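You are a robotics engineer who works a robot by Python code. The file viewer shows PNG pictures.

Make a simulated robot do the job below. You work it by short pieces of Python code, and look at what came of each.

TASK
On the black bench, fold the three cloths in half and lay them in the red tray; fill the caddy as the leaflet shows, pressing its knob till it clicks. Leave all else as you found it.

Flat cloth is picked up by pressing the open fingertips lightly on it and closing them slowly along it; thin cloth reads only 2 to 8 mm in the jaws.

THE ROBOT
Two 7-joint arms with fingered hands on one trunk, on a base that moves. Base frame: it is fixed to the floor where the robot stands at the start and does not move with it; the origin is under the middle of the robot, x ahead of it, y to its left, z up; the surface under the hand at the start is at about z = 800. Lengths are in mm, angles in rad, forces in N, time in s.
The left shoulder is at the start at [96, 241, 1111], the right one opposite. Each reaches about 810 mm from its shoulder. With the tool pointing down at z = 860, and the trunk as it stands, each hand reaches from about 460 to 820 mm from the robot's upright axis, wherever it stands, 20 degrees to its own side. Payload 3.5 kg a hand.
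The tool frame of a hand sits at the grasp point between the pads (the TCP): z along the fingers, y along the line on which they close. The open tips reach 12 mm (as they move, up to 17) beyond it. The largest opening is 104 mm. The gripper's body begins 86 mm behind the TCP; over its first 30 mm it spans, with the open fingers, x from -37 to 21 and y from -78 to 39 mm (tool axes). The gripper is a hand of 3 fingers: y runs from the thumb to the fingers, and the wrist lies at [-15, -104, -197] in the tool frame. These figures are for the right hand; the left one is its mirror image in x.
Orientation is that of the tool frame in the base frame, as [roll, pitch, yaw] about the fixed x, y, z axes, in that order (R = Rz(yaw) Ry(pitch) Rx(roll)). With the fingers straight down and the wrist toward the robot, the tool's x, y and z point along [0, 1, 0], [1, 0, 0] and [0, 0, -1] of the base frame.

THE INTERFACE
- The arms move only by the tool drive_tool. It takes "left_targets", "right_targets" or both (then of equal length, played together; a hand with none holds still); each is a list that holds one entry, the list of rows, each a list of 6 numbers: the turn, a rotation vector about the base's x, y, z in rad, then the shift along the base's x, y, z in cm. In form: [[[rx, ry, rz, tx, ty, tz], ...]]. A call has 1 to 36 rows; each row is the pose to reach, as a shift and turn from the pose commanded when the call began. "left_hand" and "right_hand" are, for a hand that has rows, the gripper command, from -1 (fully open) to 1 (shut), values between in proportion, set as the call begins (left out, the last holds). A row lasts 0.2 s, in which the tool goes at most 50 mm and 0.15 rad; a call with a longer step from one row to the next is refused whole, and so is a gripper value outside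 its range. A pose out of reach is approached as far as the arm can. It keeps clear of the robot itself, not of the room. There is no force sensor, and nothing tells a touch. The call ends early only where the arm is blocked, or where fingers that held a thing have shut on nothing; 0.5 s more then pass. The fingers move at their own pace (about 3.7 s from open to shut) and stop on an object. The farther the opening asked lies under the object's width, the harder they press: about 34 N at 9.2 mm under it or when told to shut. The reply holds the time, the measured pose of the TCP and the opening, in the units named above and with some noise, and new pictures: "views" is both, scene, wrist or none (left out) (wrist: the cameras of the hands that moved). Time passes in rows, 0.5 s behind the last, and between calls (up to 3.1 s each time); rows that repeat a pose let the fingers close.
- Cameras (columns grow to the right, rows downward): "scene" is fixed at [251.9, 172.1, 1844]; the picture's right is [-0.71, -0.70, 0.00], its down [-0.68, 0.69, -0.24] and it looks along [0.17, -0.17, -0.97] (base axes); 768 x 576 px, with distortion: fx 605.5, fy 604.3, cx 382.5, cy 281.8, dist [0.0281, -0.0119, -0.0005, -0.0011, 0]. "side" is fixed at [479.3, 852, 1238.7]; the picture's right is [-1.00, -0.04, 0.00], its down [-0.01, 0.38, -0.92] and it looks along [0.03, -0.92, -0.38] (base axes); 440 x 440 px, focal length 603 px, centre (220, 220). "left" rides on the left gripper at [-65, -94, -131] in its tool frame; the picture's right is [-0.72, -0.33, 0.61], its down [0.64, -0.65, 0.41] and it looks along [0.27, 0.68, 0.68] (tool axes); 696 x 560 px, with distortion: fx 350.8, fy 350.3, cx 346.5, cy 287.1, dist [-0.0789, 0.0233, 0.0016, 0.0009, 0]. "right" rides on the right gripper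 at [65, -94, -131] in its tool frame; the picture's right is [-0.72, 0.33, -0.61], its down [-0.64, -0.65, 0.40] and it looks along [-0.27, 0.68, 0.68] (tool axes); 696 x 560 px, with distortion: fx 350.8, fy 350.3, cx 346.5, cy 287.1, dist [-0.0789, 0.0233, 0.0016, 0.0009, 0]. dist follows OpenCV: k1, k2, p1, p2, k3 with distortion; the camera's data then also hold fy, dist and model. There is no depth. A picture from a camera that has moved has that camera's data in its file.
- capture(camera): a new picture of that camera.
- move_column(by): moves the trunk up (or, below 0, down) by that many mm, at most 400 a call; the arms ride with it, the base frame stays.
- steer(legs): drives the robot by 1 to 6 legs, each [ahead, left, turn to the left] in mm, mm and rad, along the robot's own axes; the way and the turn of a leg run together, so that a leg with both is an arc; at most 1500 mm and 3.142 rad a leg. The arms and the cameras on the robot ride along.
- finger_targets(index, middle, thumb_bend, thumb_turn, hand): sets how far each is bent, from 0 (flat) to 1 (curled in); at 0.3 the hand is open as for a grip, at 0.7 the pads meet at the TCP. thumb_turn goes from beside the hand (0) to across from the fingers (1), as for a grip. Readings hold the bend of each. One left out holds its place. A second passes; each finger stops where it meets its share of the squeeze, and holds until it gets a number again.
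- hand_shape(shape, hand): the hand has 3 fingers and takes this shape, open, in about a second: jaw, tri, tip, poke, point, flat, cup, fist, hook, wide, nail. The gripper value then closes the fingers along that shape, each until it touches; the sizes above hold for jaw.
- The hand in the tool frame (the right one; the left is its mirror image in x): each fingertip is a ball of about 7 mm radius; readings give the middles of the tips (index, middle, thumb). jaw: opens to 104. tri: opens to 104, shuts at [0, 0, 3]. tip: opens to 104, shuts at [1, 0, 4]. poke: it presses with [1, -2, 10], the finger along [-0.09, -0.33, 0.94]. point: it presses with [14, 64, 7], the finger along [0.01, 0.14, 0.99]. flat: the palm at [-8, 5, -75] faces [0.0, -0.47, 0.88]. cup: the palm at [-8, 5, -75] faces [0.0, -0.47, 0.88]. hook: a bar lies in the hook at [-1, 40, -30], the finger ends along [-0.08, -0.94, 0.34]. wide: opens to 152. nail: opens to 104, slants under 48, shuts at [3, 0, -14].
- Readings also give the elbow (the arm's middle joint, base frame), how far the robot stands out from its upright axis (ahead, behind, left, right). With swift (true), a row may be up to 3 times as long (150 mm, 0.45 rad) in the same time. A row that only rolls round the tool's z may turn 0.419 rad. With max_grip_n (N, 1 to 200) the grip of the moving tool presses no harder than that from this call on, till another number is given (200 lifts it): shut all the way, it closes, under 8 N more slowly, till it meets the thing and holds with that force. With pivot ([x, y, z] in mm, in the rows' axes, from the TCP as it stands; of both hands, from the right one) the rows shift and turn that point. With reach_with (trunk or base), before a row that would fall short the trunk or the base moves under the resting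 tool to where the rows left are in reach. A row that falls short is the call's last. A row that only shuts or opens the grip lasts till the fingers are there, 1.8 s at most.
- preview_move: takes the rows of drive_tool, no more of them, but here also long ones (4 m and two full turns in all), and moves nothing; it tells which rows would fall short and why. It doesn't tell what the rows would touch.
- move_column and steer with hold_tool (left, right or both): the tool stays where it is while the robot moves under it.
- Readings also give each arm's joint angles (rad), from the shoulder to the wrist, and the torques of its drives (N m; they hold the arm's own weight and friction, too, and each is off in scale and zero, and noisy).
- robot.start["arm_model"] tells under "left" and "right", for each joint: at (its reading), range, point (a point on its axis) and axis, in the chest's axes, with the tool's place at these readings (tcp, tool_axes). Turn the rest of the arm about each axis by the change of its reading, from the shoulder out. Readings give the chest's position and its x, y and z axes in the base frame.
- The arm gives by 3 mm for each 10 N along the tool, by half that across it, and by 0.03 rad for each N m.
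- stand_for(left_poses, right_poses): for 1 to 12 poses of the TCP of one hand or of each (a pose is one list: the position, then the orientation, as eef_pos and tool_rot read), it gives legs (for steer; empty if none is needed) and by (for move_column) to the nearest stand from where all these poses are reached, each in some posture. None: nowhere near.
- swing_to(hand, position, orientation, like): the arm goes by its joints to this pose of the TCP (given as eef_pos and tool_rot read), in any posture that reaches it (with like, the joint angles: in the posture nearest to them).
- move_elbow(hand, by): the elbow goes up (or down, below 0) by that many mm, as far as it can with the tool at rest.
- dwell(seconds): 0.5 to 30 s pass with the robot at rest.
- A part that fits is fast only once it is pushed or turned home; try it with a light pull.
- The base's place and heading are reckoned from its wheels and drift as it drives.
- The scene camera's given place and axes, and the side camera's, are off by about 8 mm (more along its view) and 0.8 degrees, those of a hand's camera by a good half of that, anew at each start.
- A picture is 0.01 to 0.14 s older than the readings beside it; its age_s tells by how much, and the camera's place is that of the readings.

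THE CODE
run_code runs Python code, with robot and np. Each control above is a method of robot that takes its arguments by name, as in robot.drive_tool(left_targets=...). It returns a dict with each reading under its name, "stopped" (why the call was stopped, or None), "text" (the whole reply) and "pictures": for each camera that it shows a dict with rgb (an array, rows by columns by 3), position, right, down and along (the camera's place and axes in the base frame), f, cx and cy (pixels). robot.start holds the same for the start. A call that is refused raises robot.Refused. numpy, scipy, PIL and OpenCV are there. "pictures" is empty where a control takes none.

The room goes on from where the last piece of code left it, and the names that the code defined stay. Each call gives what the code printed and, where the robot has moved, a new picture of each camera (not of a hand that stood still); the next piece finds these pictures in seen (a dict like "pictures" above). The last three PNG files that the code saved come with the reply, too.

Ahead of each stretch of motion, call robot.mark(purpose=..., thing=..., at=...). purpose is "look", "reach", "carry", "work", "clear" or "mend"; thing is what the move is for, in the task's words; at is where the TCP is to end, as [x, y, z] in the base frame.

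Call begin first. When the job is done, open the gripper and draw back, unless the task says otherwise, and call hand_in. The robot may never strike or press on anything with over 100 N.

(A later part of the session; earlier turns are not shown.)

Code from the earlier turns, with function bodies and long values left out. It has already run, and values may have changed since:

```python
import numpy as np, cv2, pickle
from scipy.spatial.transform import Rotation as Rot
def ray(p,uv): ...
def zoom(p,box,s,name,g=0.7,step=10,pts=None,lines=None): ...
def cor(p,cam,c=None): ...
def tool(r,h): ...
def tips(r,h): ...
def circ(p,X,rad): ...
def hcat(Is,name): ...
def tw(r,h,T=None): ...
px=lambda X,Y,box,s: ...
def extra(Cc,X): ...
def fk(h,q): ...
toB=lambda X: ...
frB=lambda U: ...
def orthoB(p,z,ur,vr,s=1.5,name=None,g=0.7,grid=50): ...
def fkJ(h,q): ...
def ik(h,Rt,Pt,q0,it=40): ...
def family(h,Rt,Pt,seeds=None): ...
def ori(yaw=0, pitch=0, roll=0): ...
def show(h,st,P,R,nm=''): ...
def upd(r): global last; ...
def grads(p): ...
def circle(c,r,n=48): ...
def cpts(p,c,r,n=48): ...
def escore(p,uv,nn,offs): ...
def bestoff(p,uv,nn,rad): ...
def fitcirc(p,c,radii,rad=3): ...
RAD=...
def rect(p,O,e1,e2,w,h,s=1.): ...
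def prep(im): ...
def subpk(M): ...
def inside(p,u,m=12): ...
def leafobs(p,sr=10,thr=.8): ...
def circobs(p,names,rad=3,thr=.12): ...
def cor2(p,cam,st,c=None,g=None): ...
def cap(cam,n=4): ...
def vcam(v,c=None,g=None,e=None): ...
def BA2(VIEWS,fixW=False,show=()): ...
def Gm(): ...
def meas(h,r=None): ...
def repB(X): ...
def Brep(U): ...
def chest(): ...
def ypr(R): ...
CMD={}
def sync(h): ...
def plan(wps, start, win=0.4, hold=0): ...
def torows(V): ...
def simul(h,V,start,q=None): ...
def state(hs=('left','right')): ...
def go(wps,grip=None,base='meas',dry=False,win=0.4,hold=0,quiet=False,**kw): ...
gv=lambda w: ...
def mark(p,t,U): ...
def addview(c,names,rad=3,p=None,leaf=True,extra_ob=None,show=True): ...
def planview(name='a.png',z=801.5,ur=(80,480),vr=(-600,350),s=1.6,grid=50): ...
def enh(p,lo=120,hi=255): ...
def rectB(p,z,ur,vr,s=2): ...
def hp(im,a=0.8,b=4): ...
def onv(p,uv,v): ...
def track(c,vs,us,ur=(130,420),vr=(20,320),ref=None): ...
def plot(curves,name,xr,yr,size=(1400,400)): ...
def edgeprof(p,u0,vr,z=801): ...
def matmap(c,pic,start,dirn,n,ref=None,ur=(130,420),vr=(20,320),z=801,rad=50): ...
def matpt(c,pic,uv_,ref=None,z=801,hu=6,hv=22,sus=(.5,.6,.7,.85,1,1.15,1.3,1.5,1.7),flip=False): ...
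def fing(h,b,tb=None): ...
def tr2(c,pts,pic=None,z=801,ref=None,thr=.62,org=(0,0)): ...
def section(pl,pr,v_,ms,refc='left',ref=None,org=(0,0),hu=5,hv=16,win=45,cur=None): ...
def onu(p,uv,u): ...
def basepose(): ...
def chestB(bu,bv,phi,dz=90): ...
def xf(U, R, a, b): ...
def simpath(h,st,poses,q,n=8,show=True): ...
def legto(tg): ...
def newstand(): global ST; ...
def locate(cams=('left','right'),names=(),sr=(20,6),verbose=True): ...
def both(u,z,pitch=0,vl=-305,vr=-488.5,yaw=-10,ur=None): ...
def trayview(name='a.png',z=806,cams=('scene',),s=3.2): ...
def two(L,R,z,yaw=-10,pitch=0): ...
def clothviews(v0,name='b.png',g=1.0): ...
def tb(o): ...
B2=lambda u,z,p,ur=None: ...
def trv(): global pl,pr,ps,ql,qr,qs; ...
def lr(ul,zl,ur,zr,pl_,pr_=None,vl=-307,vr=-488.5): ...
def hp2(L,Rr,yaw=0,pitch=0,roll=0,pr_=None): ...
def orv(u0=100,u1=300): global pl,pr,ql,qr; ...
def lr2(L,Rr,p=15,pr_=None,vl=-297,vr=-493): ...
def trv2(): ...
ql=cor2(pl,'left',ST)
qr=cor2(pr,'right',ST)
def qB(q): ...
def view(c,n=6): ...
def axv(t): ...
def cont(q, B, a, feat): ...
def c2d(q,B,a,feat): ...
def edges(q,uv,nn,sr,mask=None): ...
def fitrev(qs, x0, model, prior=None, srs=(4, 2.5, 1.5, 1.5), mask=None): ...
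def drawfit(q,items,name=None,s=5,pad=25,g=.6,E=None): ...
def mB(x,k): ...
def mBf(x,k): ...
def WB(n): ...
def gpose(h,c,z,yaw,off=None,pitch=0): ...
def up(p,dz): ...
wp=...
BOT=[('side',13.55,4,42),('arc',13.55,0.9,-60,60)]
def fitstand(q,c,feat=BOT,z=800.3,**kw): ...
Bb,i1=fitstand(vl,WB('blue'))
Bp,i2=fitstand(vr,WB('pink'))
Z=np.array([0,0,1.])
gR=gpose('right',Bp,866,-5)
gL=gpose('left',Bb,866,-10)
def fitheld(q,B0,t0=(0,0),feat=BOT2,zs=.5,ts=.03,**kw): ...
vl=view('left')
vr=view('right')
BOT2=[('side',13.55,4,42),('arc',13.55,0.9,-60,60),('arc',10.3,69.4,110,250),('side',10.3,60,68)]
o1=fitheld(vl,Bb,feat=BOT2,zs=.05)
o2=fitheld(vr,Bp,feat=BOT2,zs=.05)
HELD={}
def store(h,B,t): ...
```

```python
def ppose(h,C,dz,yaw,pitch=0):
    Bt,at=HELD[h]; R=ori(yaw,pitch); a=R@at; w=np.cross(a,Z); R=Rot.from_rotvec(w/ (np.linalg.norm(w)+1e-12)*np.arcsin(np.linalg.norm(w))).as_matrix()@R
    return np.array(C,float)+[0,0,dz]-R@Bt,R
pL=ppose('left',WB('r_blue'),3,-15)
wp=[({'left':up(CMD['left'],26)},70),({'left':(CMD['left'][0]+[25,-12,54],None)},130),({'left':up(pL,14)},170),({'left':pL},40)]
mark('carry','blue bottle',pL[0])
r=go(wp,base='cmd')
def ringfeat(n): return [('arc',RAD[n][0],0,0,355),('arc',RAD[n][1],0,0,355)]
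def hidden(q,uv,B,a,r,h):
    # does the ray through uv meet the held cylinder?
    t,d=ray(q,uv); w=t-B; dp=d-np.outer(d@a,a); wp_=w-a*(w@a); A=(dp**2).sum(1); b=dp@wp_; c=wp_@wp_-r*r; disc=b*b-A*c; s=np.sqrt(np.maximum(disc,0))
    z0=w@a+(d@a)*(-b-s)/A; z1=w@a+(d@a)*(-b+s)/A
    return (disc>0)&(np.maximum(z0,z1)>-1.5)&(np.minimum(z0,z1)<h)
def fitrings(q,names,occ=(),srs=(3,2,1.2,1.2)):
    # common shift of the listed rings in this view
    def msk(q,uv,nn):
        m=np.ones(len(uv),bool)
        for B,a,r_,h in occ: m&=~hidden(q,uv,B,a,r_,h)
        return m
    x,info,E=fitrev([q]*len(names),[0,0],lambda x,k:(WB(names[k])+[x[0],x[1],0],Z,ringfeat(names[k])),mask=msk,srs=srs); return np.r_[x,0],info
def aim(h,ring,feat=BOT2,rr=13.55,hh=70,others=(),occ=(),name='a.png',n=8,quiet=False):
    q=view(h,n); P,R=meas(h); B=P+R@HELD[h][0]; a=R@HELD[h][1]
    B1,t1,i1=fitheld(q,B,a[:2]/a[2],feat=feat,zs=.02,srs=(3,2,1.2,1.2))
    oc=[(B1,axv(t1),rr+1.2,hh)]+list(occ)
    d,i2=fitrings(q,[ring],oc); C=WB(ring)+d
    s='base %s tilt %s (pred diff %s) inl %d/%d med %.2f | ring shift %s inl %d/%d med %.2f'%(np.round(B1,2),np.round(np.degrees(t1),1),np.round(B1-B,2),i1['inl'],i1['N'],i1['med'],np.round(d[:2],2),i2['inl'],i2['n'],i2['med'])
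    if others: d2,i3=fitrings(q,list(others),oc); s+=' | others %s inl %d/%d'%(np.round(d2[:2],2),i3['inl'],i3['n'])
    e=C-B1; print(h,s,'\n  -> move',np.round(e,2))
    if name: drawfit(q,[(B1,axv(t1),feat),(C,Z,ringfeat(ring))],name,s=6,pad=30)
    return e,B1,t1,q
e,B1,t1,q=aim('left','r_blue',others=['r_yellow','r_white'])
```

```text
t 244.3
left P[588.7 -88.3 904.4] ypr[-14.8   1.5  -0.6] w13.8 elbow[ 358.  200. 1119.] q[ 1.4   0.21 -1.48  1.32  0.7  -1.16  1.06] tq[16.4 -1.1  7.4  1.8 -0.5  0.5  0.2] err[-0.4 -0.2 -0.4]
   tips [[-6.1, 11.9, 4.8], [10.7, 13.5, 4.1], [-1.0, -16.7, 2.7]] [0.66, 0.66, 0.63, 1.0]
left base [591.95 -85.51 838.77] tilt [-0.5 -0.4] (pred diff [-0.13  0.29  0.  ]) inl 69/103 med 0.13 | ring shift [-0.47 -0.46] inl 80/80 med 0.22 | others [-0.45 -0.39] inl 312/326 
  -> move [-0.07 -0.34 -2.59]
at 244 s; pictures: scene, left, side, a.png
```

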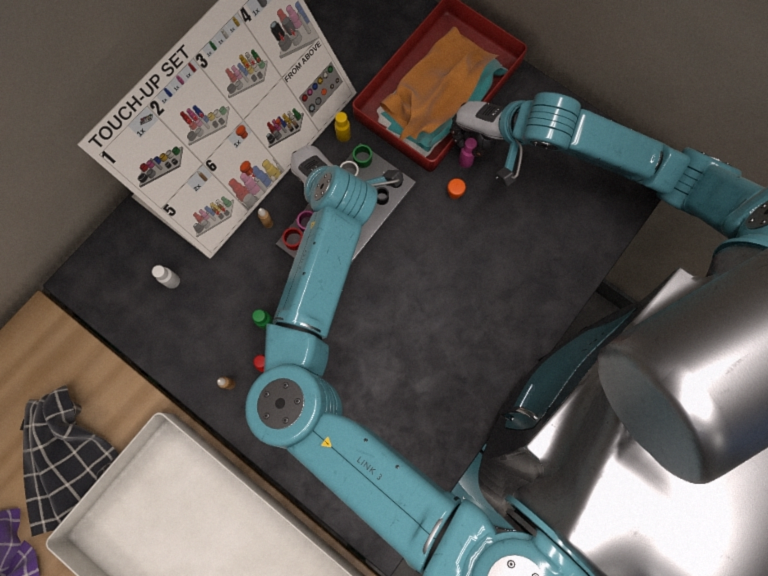

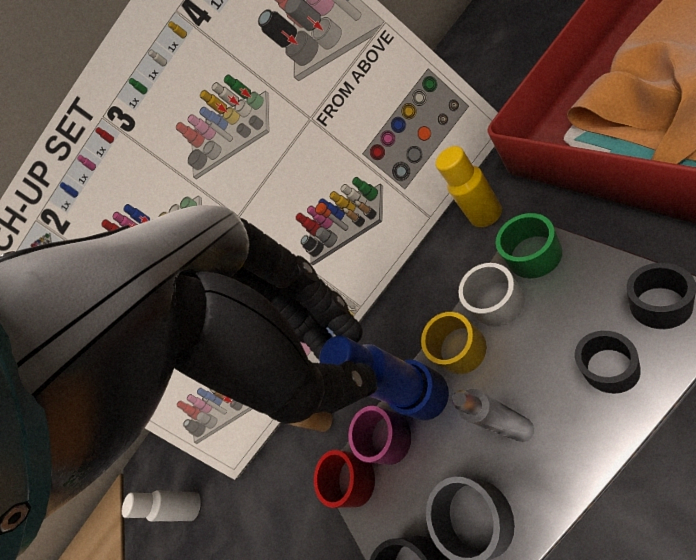

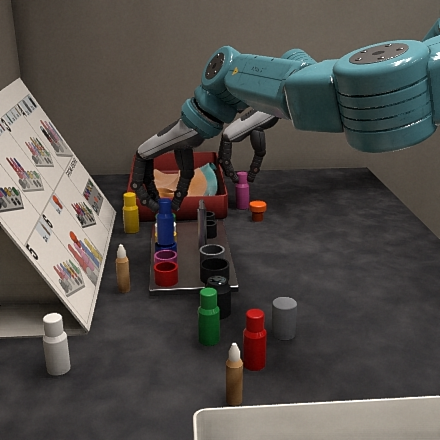

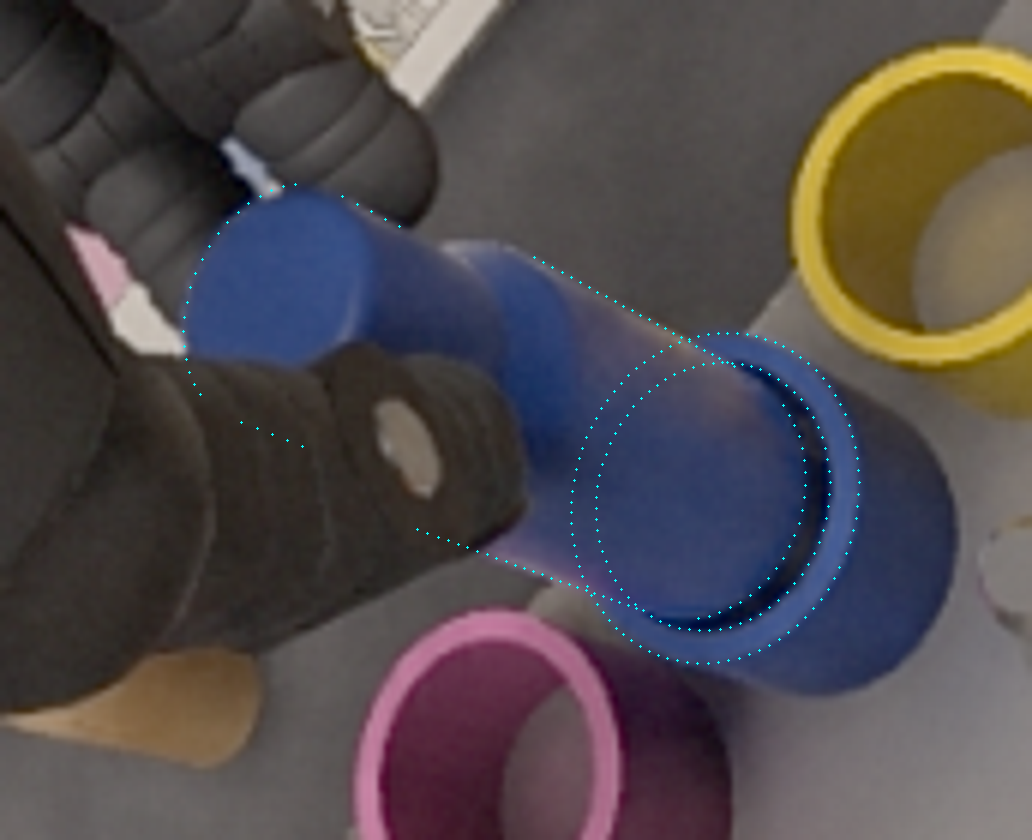

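```python
mark('carry','blue bottle',CMD['left'][0]+[0,0,-26])
P,R=CMD['left']; r=go([({'left':(P+[e[0],e[1],-1],R)},15),({'left':(P+[e[0],e[1],-8],R)},25)],base='cmd',win=.2)
e2,B1,t1,q=aim('left','r_blue')
```

```text
t 245.3
left P[588.8 -88.3 897. ] ypr[-14.8   1.5  -0.6] w13.9 elbow[ 357.  199. 1115.] q[ 1.39  0.21 -1.48  1.31  0.69 -1.15  1.07] tq[16.4 -1.2  7.5  1.9 -0.4  0.4  0.1] err[-0.2  0.1  0.2]
   tips [[-6.1, 11.9, 4.8], [10.7, 13.5, 4.1], [-1.0, -16.7, 2.7]] [0.66, 0.66, 0.63, 1.0]
left base [593.45 -85.56 831.37] tilt [-1.6 -0.4] (pred diff [1.27 0.25 0.  ]) inl 60/103 med 0.17 | ring shift [-0.19 -0.31] inl 54/58 med 0.14 
  -> move [-1.29 -0.14  4.81]
at 245 s; pictures: scene, left, side, a.png
```

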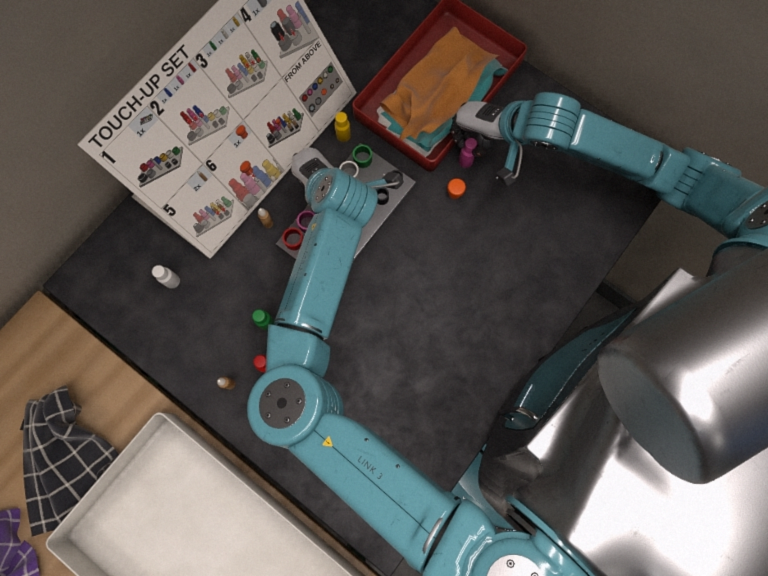

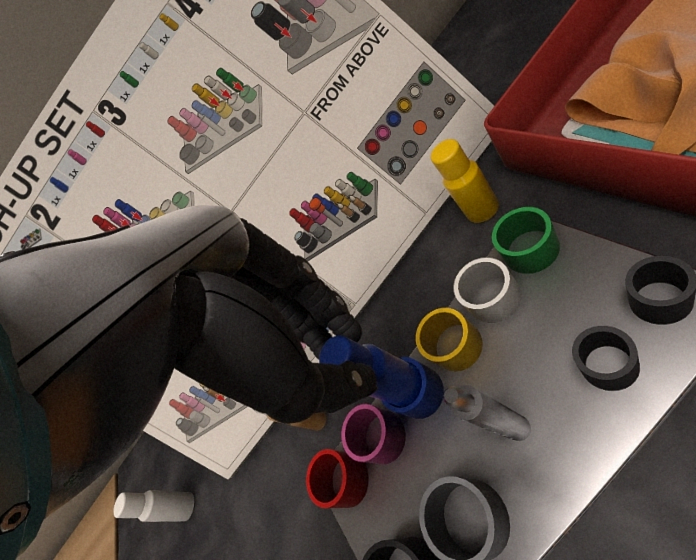

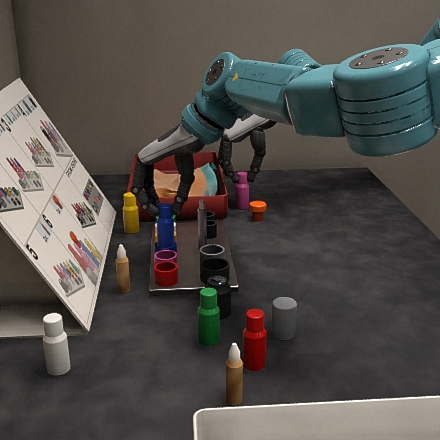

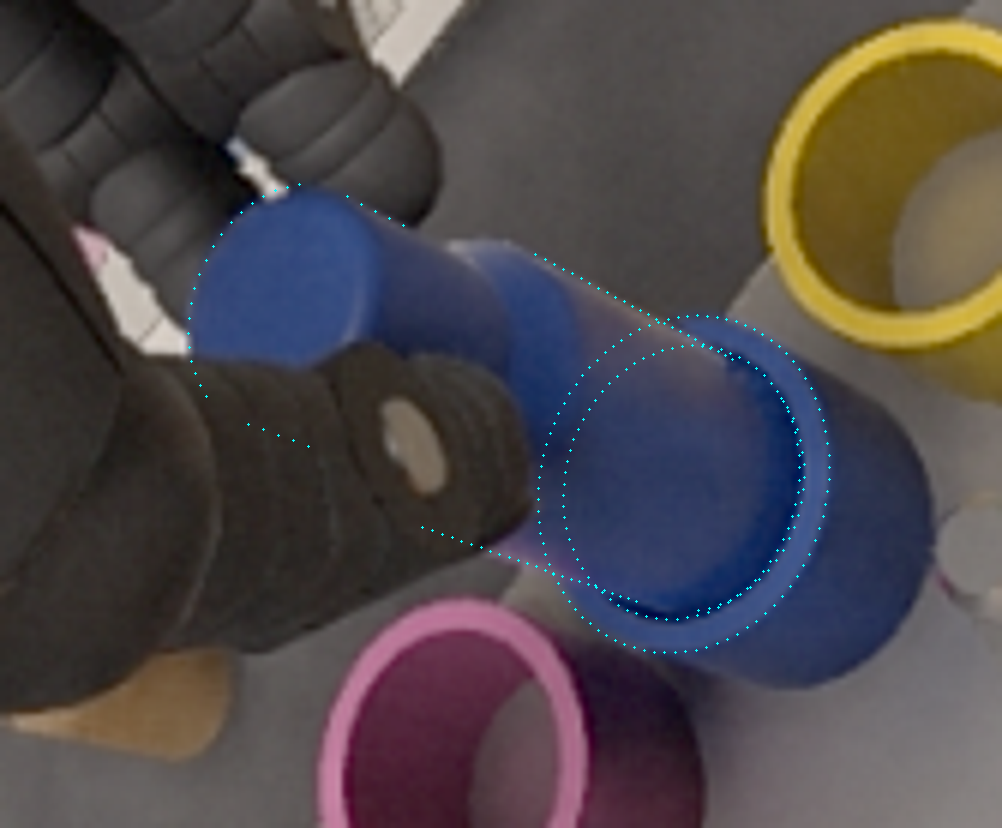

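```python
def seat(h,zb=812.2,speed=40):
    P,R=meas(h); dz=zb-(P+R@HELD[h][0])[2]; Pc,Rc=CMD[h]
    return go([({h:(Pc+[0,0,dz],Rc)},speed)],base='cmd',win=.2)
r=seat('left')
q=view('left',4); zoom(q,(280,290,500,470),4.5,'a.png',g=.55,step=0)
OFF={'left':(3.3,2.6,0),'right':(-4.0,4.0,0)}
gL=gpose('left',WB('red'),866,0,OFF['left']); pR=ppose('right',WB('r_pink'),3,8)
cL=CMD['left']; cR=CMD['right']
wp=[({'left':cL,'right':cR},30,.55),({'left':up(cL,36),'right':up(cR,46)},90),({'left':((562,40,932),ori(-10,0)),'right':((455,-190,921),ori(0,0))},200),({'left':(gL[0]+[18,-25,54],ori(-2,0)),'right':((490,-56,921),pR[1])},200),({'left':up(gL,36),'right':up(pR,15)},150),({'left':gL,'right':pR},60)]
go(wp,dry=True,base='cmd')
```

```text
t 246.4
left P[589.  -88.4 878.2] ypr[-14.9   1.4  -0.6] w13.9 elbow[ 355.  196. 1110.] q[ 1.38  0.2  -1.52  1.28  0.68 -1.1   1.09] tq[15.5 -2.1  7.   1.6 -0.4  0.4  0.2] err[ 0.1 -0.   0.6]
   tips [[-6.1, 11.9, 4.8], [10.7, 13.5, 4.1], [-1.0, -16.7, 2.7]] [0.66, 0.66, 0.63, 1.0]
rows 21 every row is in reach
left 
left max ik err 0.0 elbow [[355, 196, 1110], [359, 203, 1123], [313, 354, 1138], [237, 434, 1146], [232, 433, 1132], [232, 433, 1132]] q [ 1.22  1.11 -1.51  2.09  0.56 -1.12  1.32]
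right max ik err 0.0 elbow [[106, -447, 957], [124, -448, 965], [203, -342, 964], [264, -252, 1021], [271, -241, 1034], [271, -241, 1034]] q [ 1.02 -0.16 -0.8   1.16  0.12 -1.35  0.59]
at 246 s; pictures: scene, left, side, a.png
```

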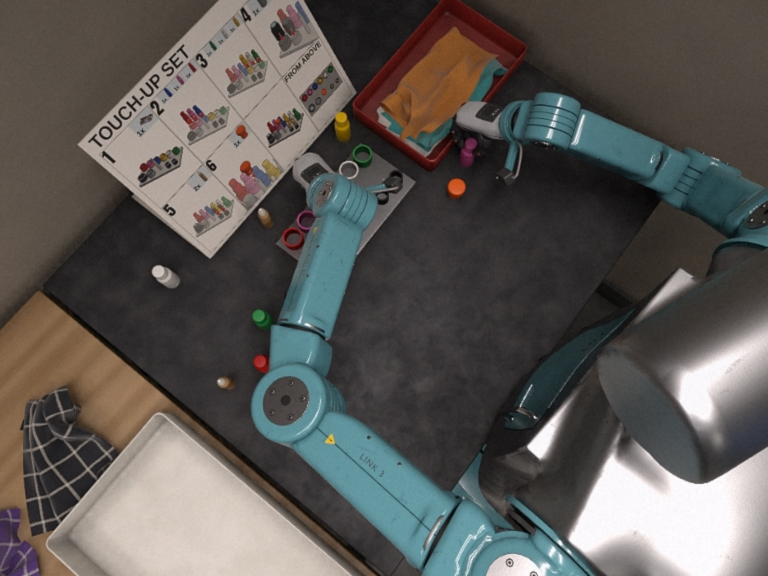

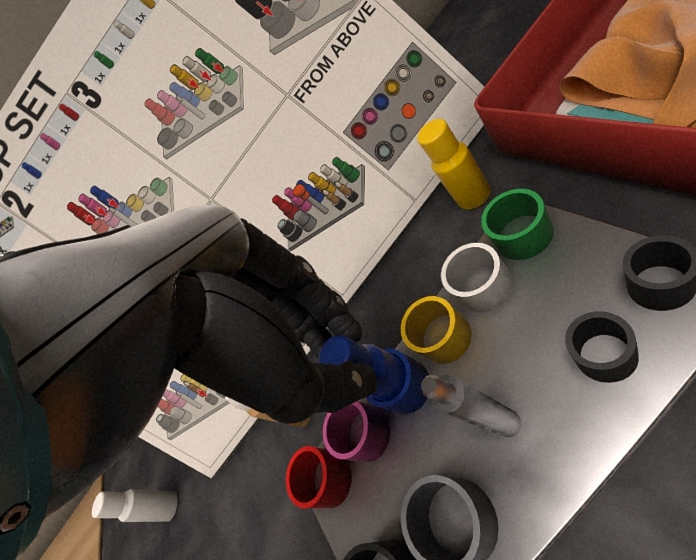

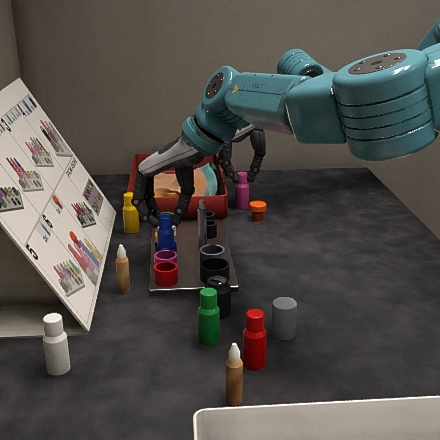

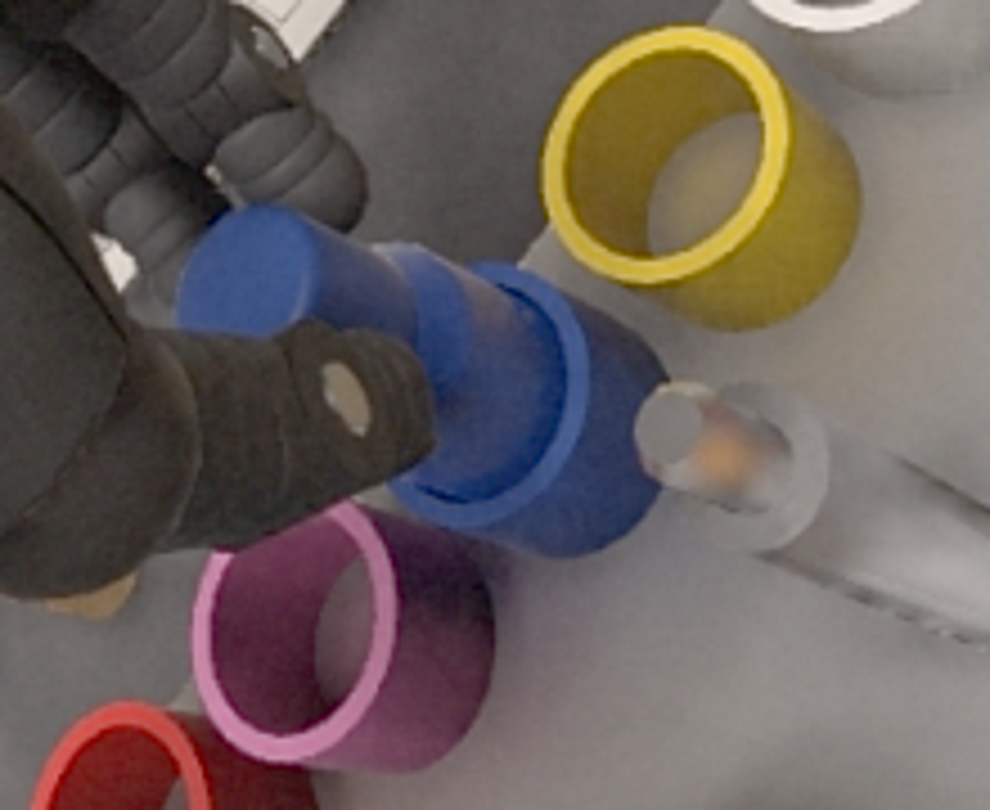

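```python
mark('carry','pink bottle',pR[0])
r=go(wp,base='cmd',grip={'left':gv(30)})
blueO=(WB('r_blue')-[0,0,24],Z,14.5,72)
e,B1,t1,q=aim('right','r_pink',others=['r_red'],occ=[blueO])
vl=view('left'); Br,i1=fitstand(vl,WB('red')); print('red',np.round(Br,1),np.round(Br-WB('red'),1),i1); drawfit(vl,[(Br,Z,BOT2)],'b.png',pad=40,s=4);
```

```text
t 251.9
left P[482.8 189.7 865.7] ypr[-0.2  0.1  0. ] w29.8 elbow[ 231.  434. 1131.] q[ 1.22  1.11 -1.5   2.09  0.56 -1.12  1.31] tq[ 9.6  1.5  7.1  1.7 -0.6  0.4  0.2] err[ 0.1  0.1 -0.3]
   tips [[-5.8, 22.0, 4.0], [10.1, 22.4, 3.9], [0.5, -23.0, 2.9]] [0.59, 0.58, 0.58, 1.0]
right P[586.8 -42.1 904.7] ypr[7.9 2.2 2.5] w13.7 elbow[ 300. -279. 1076.] q[ 1.23 -0.02 -1.18  1.17  0.44 -1.28  0.86] tq[13.8 -1.4  4.5  3.4 -0.3  0.2  0.2] err[ 0.1 -0.2  0.3]
   tips [[6.0, 13.5, 4.6], [-11.5, 12.8, 2.8], [-0.6, -14.2, 3.3]] [0.66, 0.66, 0.65, 1.0]
right base [593.59 -47.99 839.37] tilt [-2.1  2.2] (pred diff [ 1.35 -2.43  0.  ]) inl 79/103 med 0.11 | ring shift [-0.4   0.38] inl 94/96 med 0.22 | others [-0.36  0.32] inl 159/163 
  -> move [-2.14  2.9  -3.27]
red [485.6 193.7 800.3] [  0.2   0.8 -70.9] {'n': 67, 'N': 73, 'inl': 58, 'med': 0.19, 'sd': array([0.06, 0.05])}
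at 252 s; pictures: scene, right, left, side, a.png, b.png
```

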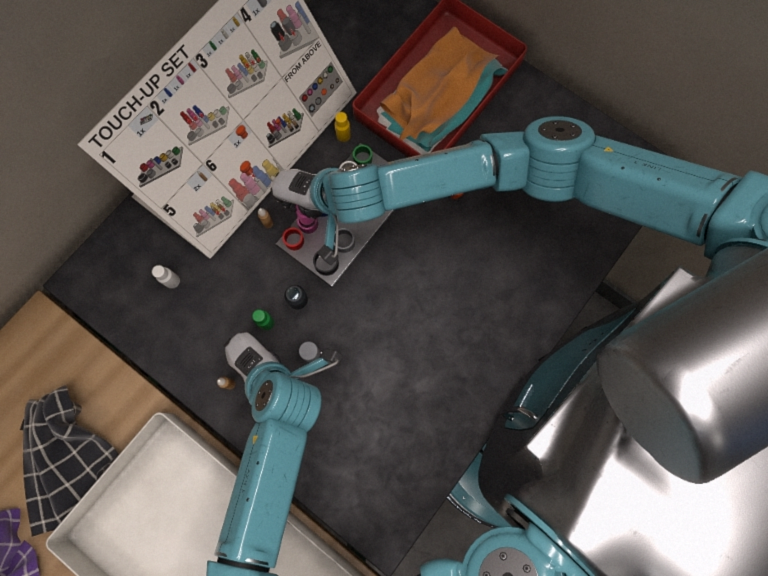

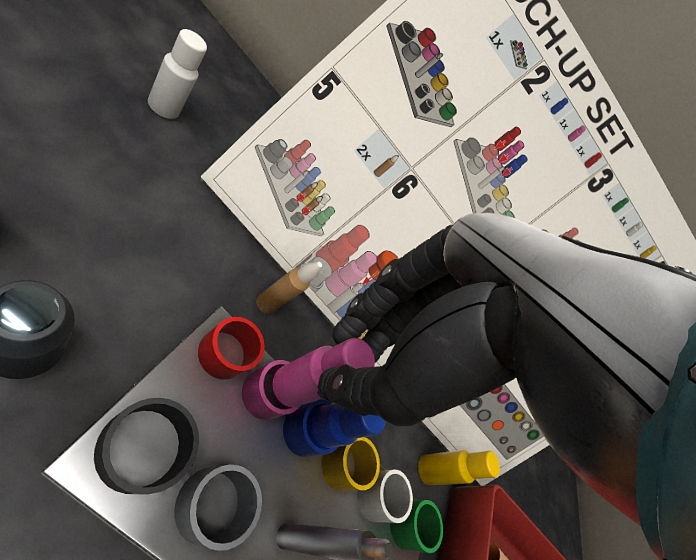

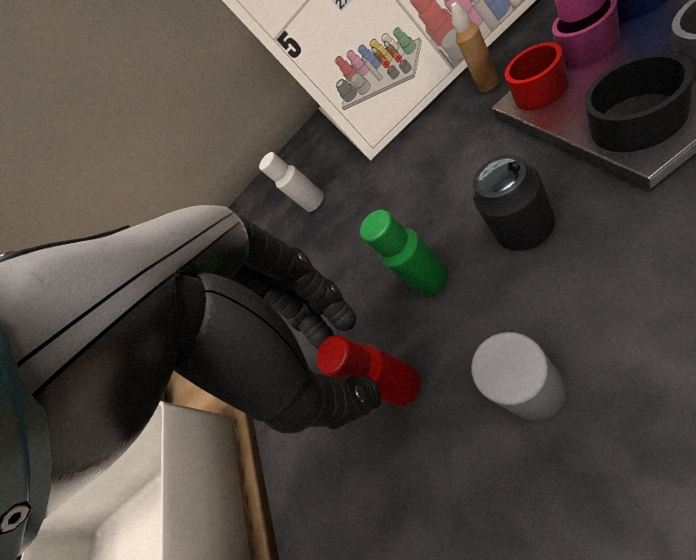

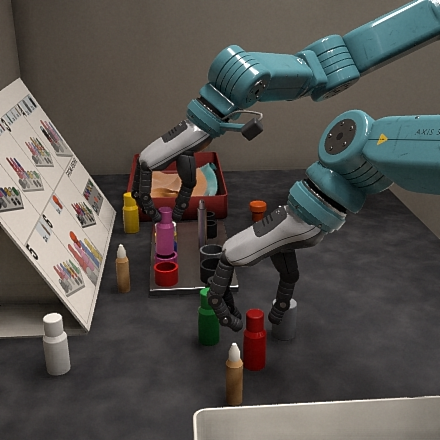

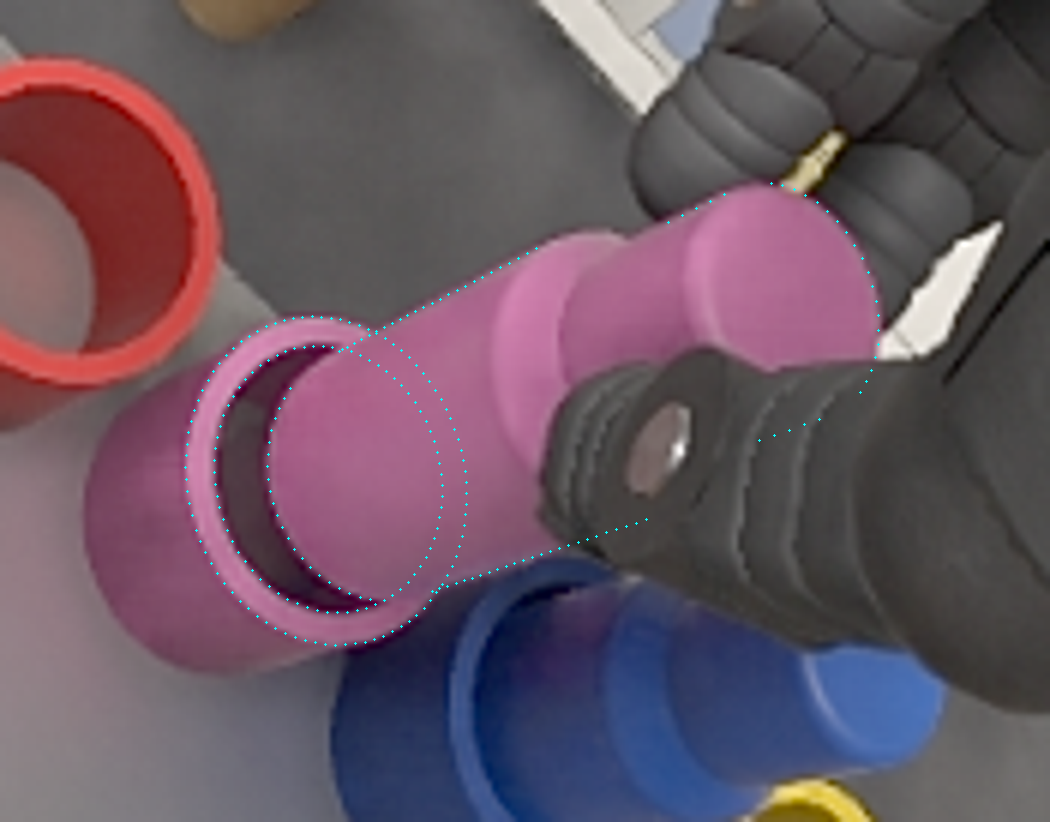

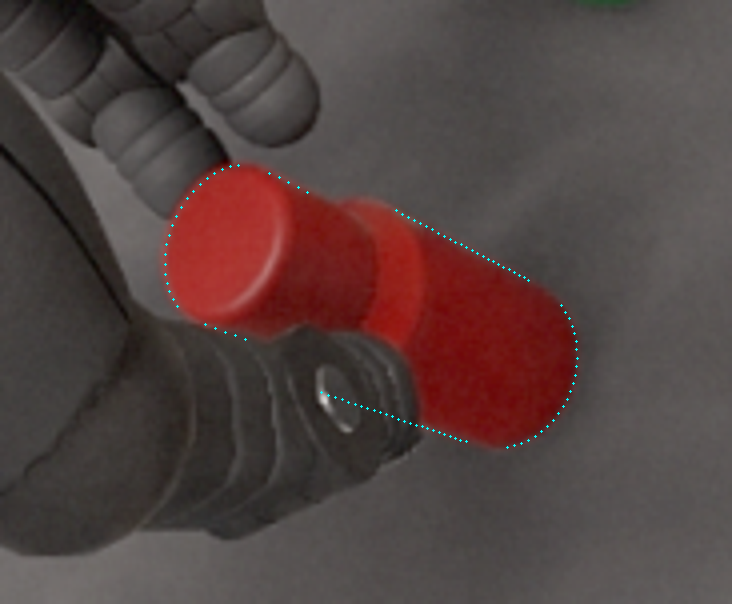

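```python
vl=view('left',10); vs=view('side',12)
def shiftq(q,d):
    q=dict(q); q['position']=np.array(q['position'])-d; return q
oc=[(B1,axv(t1),15,70),blueO]
dl,i=fitrings(vl,['r_red','r_black','r_pink'],oc); print('left shift',dl,i)
dr,i=fitrings(q,['r_red','r_pink'],oc); ds,i=fitrings(vs,['r_red','r_black','r_grey'],oc); print(dr,ds,i)
Q=[shiftq(q,dr),shiftq(vl,dl),shiftq(vs,ds)]
FE=[BOT2,[('side',13.55,2,16),('arc',13.55,.9,-60,60)],[('side',13.55,4,42)]]
x,info,E=fitrev(Q,np.r_[B1-dr,t1],lambda x,k:(x[:3],axv(x[3:5]),FE[k]),srs=(3,2,1.2,1.2)); print(np.round(x[:3],2),np.round(np.degrees(x[3:]),1),info,'ring',WB('r_pink'))
hcat([drawfit(Q[k],[(x[:3],axv(x[3:5]),FE[k]),(WB('r_pink'),Z,ringfeat('r_pink'))],pad=14,s=[4,7,12][k]) for k in range(3)],'a.png')
```

```text
left shift [-0.66  0.51  0.  ] {'n': 435, 'N': 538, 'inl': 353, 'med': 0.19, 'sd': array([0.02, 0.02])}
[-0.37  0.34  0.  ] [-0.31  0.49  0.  ] {'n': 456, 'N': 558, 'inl': 392, 'med': 0.21, 'sd': array([0.05, 0.1 ])}
[593.47 -48.08 840.31] [-2.5  2.4] {'n': 162, 'N': 194, 'inl': 140, 'med': 0.17, 'sd': array([0.08, 0.06, 0.1 , 0.  , 0.  ])} ring [591.85 -45.47 836.1 ]
at 252 s; pictures: a.png
```

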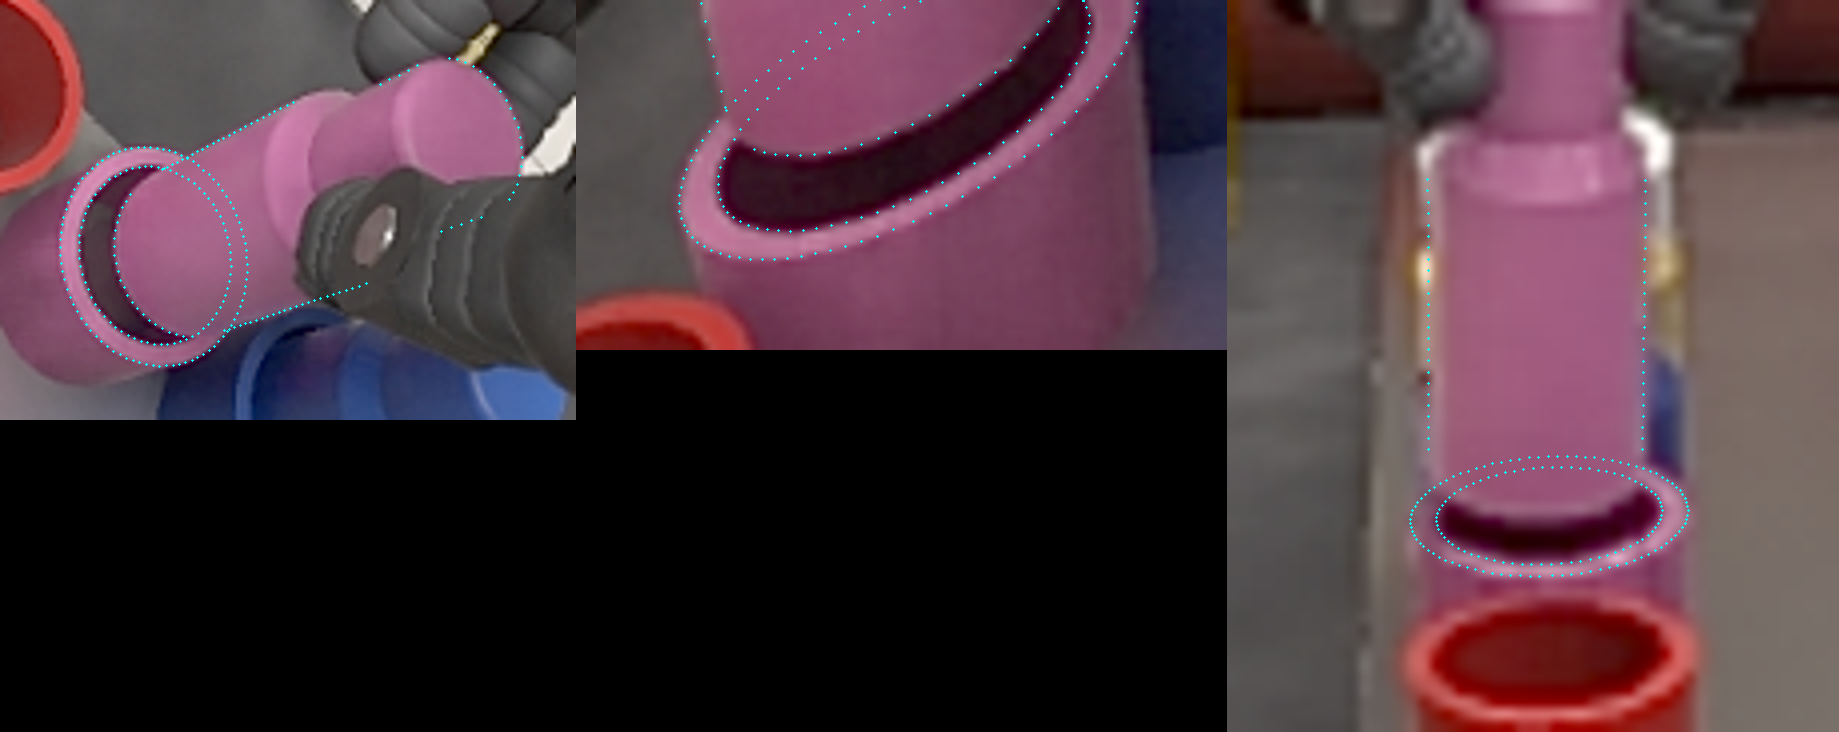

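```python
store('right',x[:3]+dr,x[3:5])
err=meas('right')[0]-CMD['right'][0]
pR=ppose('right',WB('r_pink')+dr,2.5,8)
gL=gpose('left',Br,866,0,OFF['left'])
r=go([({'left':gL,'right':pR},20,0.6)],grip={'left':1},base='cmd',win=.2)
e,B1,t1,q=aim('right','r_pink',others=['r_red'],occ=[blueO])
vl=view('left'); o=fitheld(vl,Br,feat=BOT2,zs=.05); print(np.round(o[0],1),np.round(np.degrees(o[1]),1),o[2]); store('left',o[0],o[1])
```

```text
right base in tool [-3.6  3.  64.8] axis [0.2 0. ] grip pt [-3.4  3.   0. ]
t 253.2
left P[483.1 190.3 865.8] ypr[-0.2  0.1  0. ] w12.4 elbow[ 231.  434. 1131.] q[ 1.22  1.11 -1.5   2.09  0.56 -1.12  1.31] tq[ 9.6  1.6  7.5  2.3 -0.5  0.2  0.2] err[ 0.1 -0.1 -0.2]
   tips [[-5.7, 10.5, 4.7], [11.4, 12.7, 4.2], [0.7, -16.0, 3.3]] [0.67, 0.65, 0.63, 1.0]
right P[588.1 -42.6 903. ] ypr[ 7.9  0.1 -0.1] w13.8 elbow[ 300. -279. 1076.] q[ 1.22 -0.02 -1.15  1.13  0.49 -1.26  0.83] tq[14.8 -2.2  4.   3.4 -0.3  0.2  0.2] err[ 0.  -0.4 -0.4]
   tips [[6.0, 13.5, 4.6], [-11.5, 12.8, 2.8], [-0.6, -14.2, 3.3]] [0.65, 0.66, 0.65, 1.0]
right base [591.42 -45.73 838.22] tilt [ 0.3 -0.1] (pred diff [-0.16 -0.09  0.  ]) inl 81/103 med 0.09 | ring shift [-0.26  0.2 ] inl 76/76 med 0.17 | others [-0.32  0.17] inl 162/163 
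  -> move [ 0.16  0.46 -2.12]
[484.3 193.3 800.3] [0.7 1.5] {'n': 92, 'N': 103, 'inl': 85, 'med': 0.16, 'sd': array([0.06, 0.06, 0.06, 0.  , 0.  ])}
left base in tool [ 3.   1.1 65.5] axis [1.5 0.8] grip pt [4.7 2.  0. ]
at 253 s; pictures: scene, left, side, a.png
```

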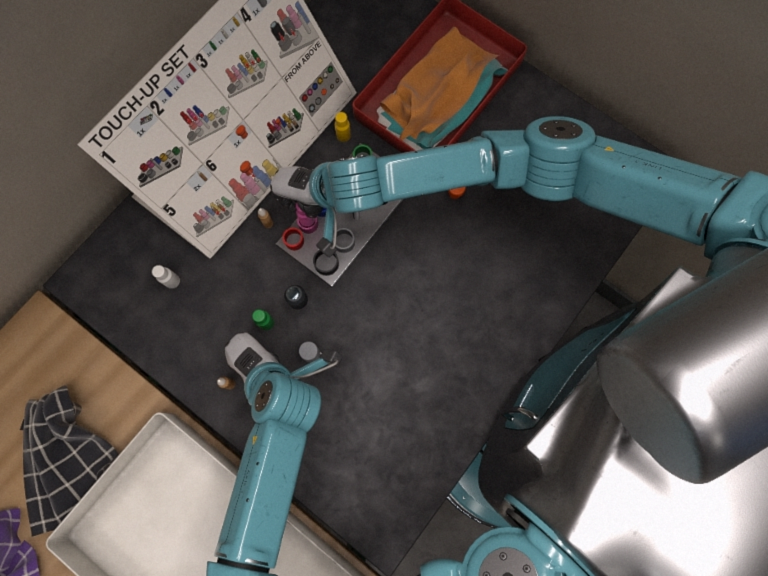

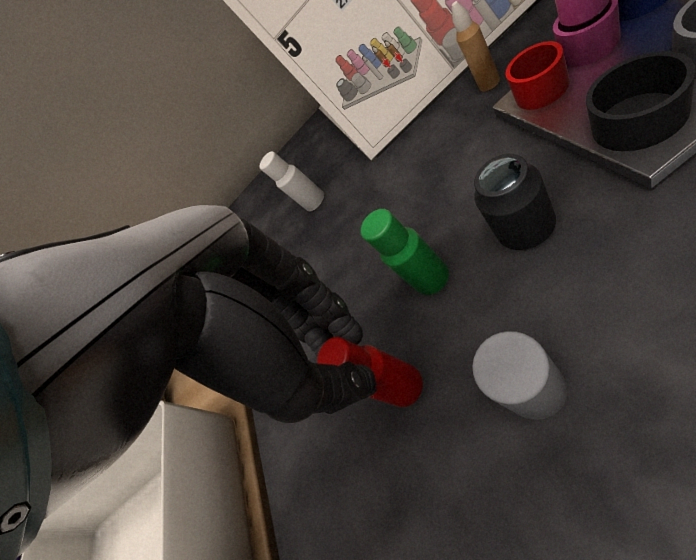

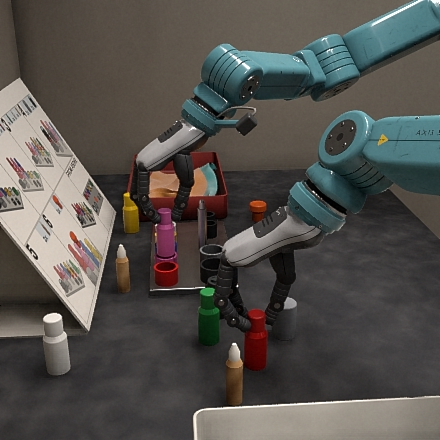

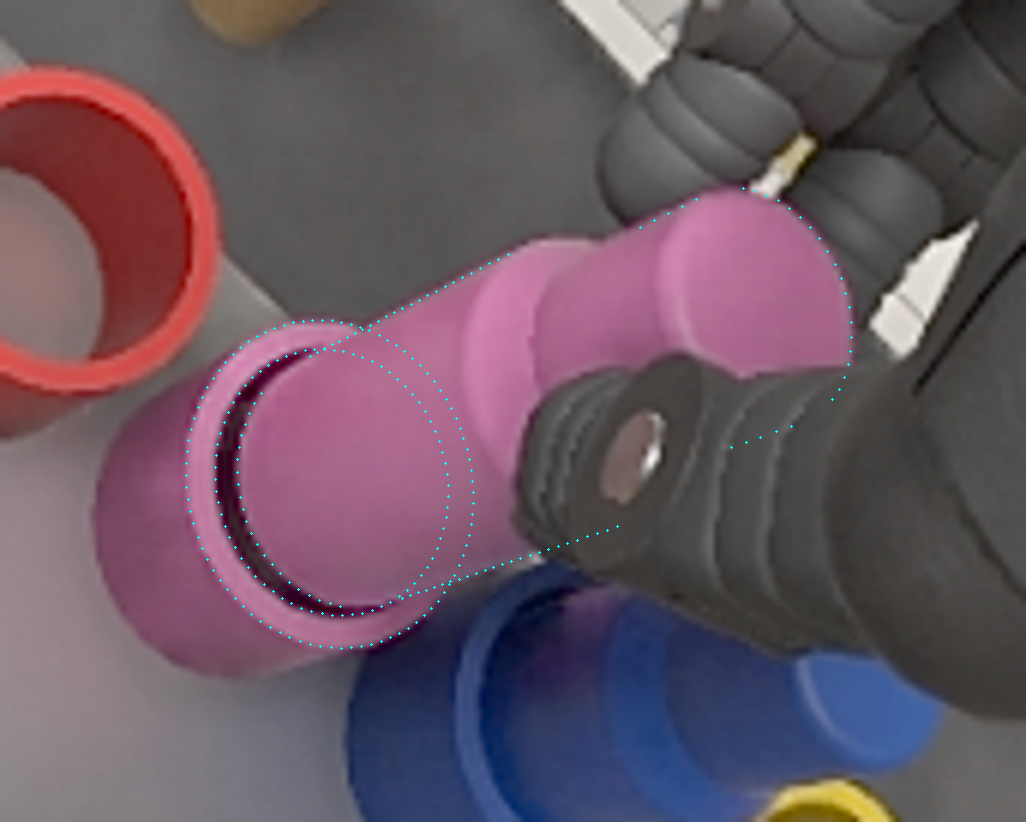

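```python
import inspect
state()
print(e, CMD)
print(BOT,BOT2,HELD)
```

```text
left P[483.1 190.3 865.8] ypr[-0.2  0.1  0. ] w12.4 elbow[ 231.  434. 1131.] q[ 1.22  1.11 -1.5   2.09  0.56 -1.12  1.31] tq[ 9.6  1.6  7.5  2.3 -0.5  0.2  0.2] err[ 0.1 -0.1 -0.2]
   tips [[-5.7, 10.5, 4.7], [11.4, 12.7, 4.2], [0.7, -16.0, 3.3]] [0.67, 0.65, 0.63, 1.0]
right P[588.1 -42.6 903. ] ypr[ 7.9  0.1 -0.1] w13.8 elbow[ 300. -279. 1076.] q[ 1.22 -0.02 -1.15  1.13  0.49 -1.26  0.83] tq[14.8 -2.2  4.   3.4 -0.3  0.2  0.2] err[ 0.  -0.4 -0.4]
   tips [[6.0, 13.5, 4.6], [-11.5, 12.8, 2.8], [-0.6, -14.2, 3.3]] [0.65, 0.66, 0.65, 1.0]
[ 0.16  0.46 -2.12] {'left': (array([482.98, 190.37, 866.  ]), array([[ 0.,  1.,  0.],
       [ 1.,  0.,  0.],
       [ 0.,  0., -1.]])), 'right': (array([588.05, -42.19, 903.39]), array([[-0.14,  0.99, -0.  ],
       [ 0.99,  0.14,  0.  ],
       [ 0.  ,  0.  , -1.  ]]))}
[('side', 13.55, 4, 42), ('arc', 13.55, 0.9, -60, 60)] [('side', 13.55, 4, 42), ('arc', 13.55, 0.9, -60, 60), ('arc', 10.3, 69.4, 110, 250), ('side', 10.3, 60, 68)] {'left': (array([ 3.  ,  1.13, 65.52]), array([ 0.03,  0.01, -1.  ])), 'right': (array([-3.62,  2.96, 64.77]), array([ 0.,  0., -1.]))}
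at 253 s; pictures: none, as the robot has not moved
```

```python
mark('carry','pink bottle',[588.2,-41.7,877.5])
P,R=CMD['right']; go([({'right':(P+[e[0],e[1],-1],R)},15),({'right':(P+[e[0],e[1],-9],R)},25)],base='cmd',win=.2)
q=view('right',4); P,R=meas('right'); B=P+R@HELD['right'][0]
B1,t1,i1=fitheld(q,B,(0,0),feat=[('arc',10.3,69.4,110,250),('side',10.3,60,68),('side',13.55,12,42)],zs=3)
print(B,B1,np.degrees(t1),i1)
```

```text
t 254.3
right P[588.1 -42.3 894.6] ypr[ 7.9  0.1 -0.1] w13.7 elbow[ 298. -278. 1073.] q[ 1.21 -0.03 -1.16  1.12  0.48 -1.24  0.83] tq[14.3 -1.7  4.   3.2 -0.2  0.2  0.2] err[-0.1 -0.6  0.2]
   tips [[6.3, 13.1, 3.7], [-11.5, 12.8, 2.8], [-0.6, -14.2, 3.3]] [0.66, 0.66, 0.65, 1.0]
[591.62 -45.34 829.82] [586.89 -43.78 834.72] [0.4  0.53] {'n': 57, 'N': 70, 'inl': 46, 'med': 0.15, 'sd': array([0.78, 0.35, 0.78, 0.02, 0.01])}
at 254 s; pictures: scene, right, side
```

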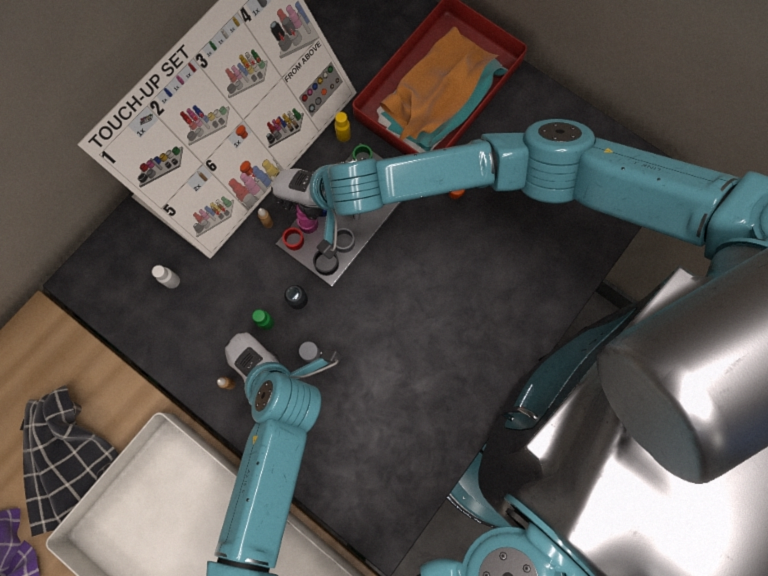

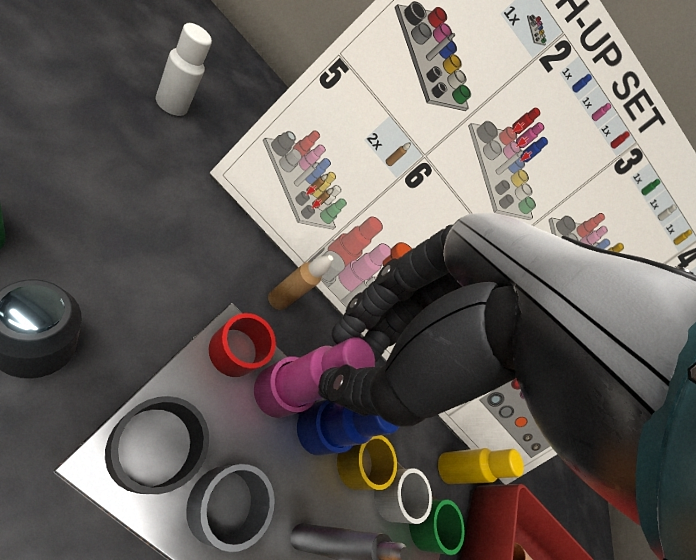

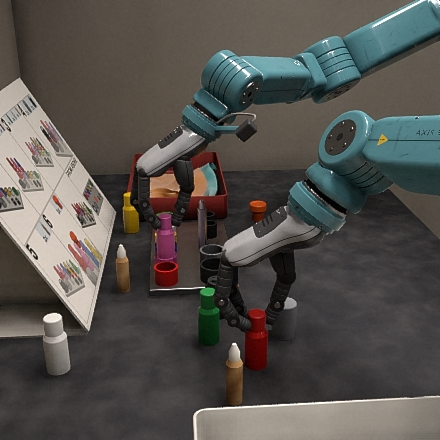

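```python
B2,t2,i2=fitheld(q,B,(0,0),feat=[('arc',10.3,69.4,110,250),('side',10.3,60,68),('side',13.55,12,42)],zs=.02)
print(B,B2,np.degrees(t2),i2)
drawfit(q,[(B,Z,BOT2),(WB('r_pink'),Z,ringfeat('r_pink'))],'a.png',s=6,pad=30)
```

```text
[591.62 -45.34 829.82] [591.51 -45.38 829.82] [ 0.41 -0.01] {'n': 59, 'N': 70, 'inl': 49, 'med': 0.16, 'sd': array([0.65, 0.33, 0.02, 0.01, 0.01])}
at 254 s; pictures: a.png
```

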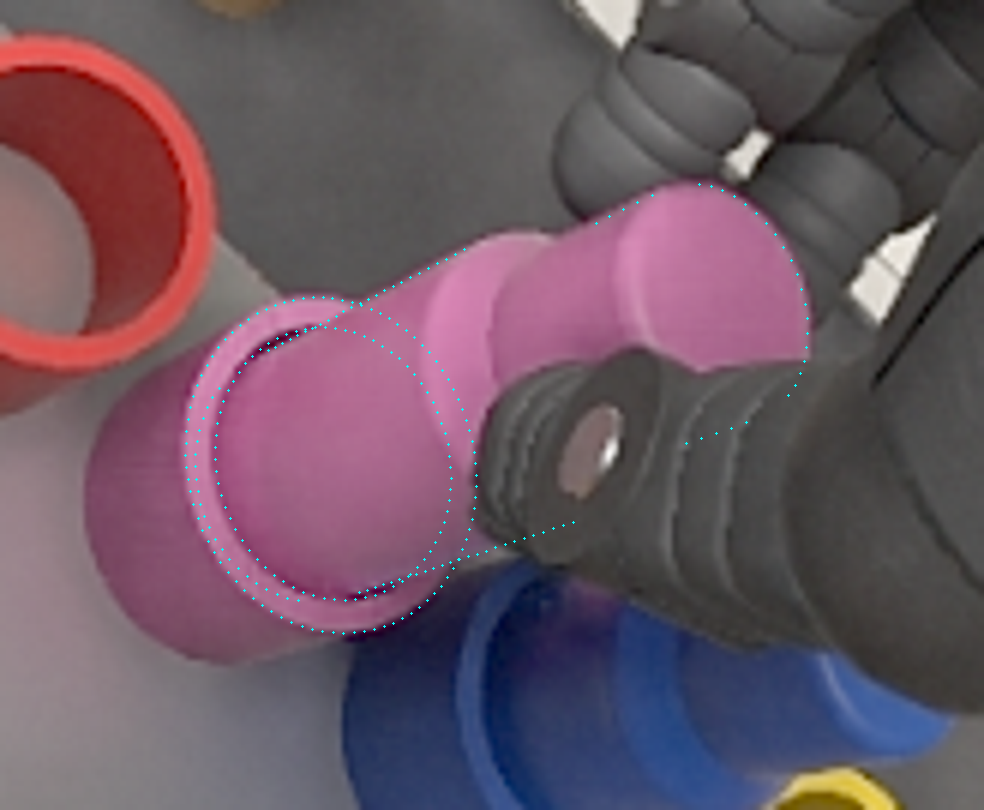

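```python
seat('right')
print({n:np.round(WB(n),1) for n in ['r_red','r_yellow','r_white','r_green']})
```

```text
t 255.5
right P[588.2 -41.6 877.3] ypr[ 7.9  0.1 -0.1] w13.7 elbow[ 299. -279. 1075.] q[ 1.23 -0.02 -1.24  1.08  0.52 -1.18  0.87] tq[12.9 -2.   3.7  2.2 -0.2  0.1  0.2] err[-0.   0.1  0.5]
   tips [[6.3, 13.1, 3.7], [-11.5, 12.8, 2.8], [-0.6, -14.2, 3.3]] [0.66, 0.66, 0.65, 1.0]
{'r_red': array([591.2,  -5.5, 836.2]), 'r_yellow': array([ 593.1, -125.4,  836.1]), 'r_white': array([ 593.5, -165.4,  836.1]), 'r_green': array([ 594.1, -205.4,  836.1])}
at 255 s; pictures: scene, right, side
```

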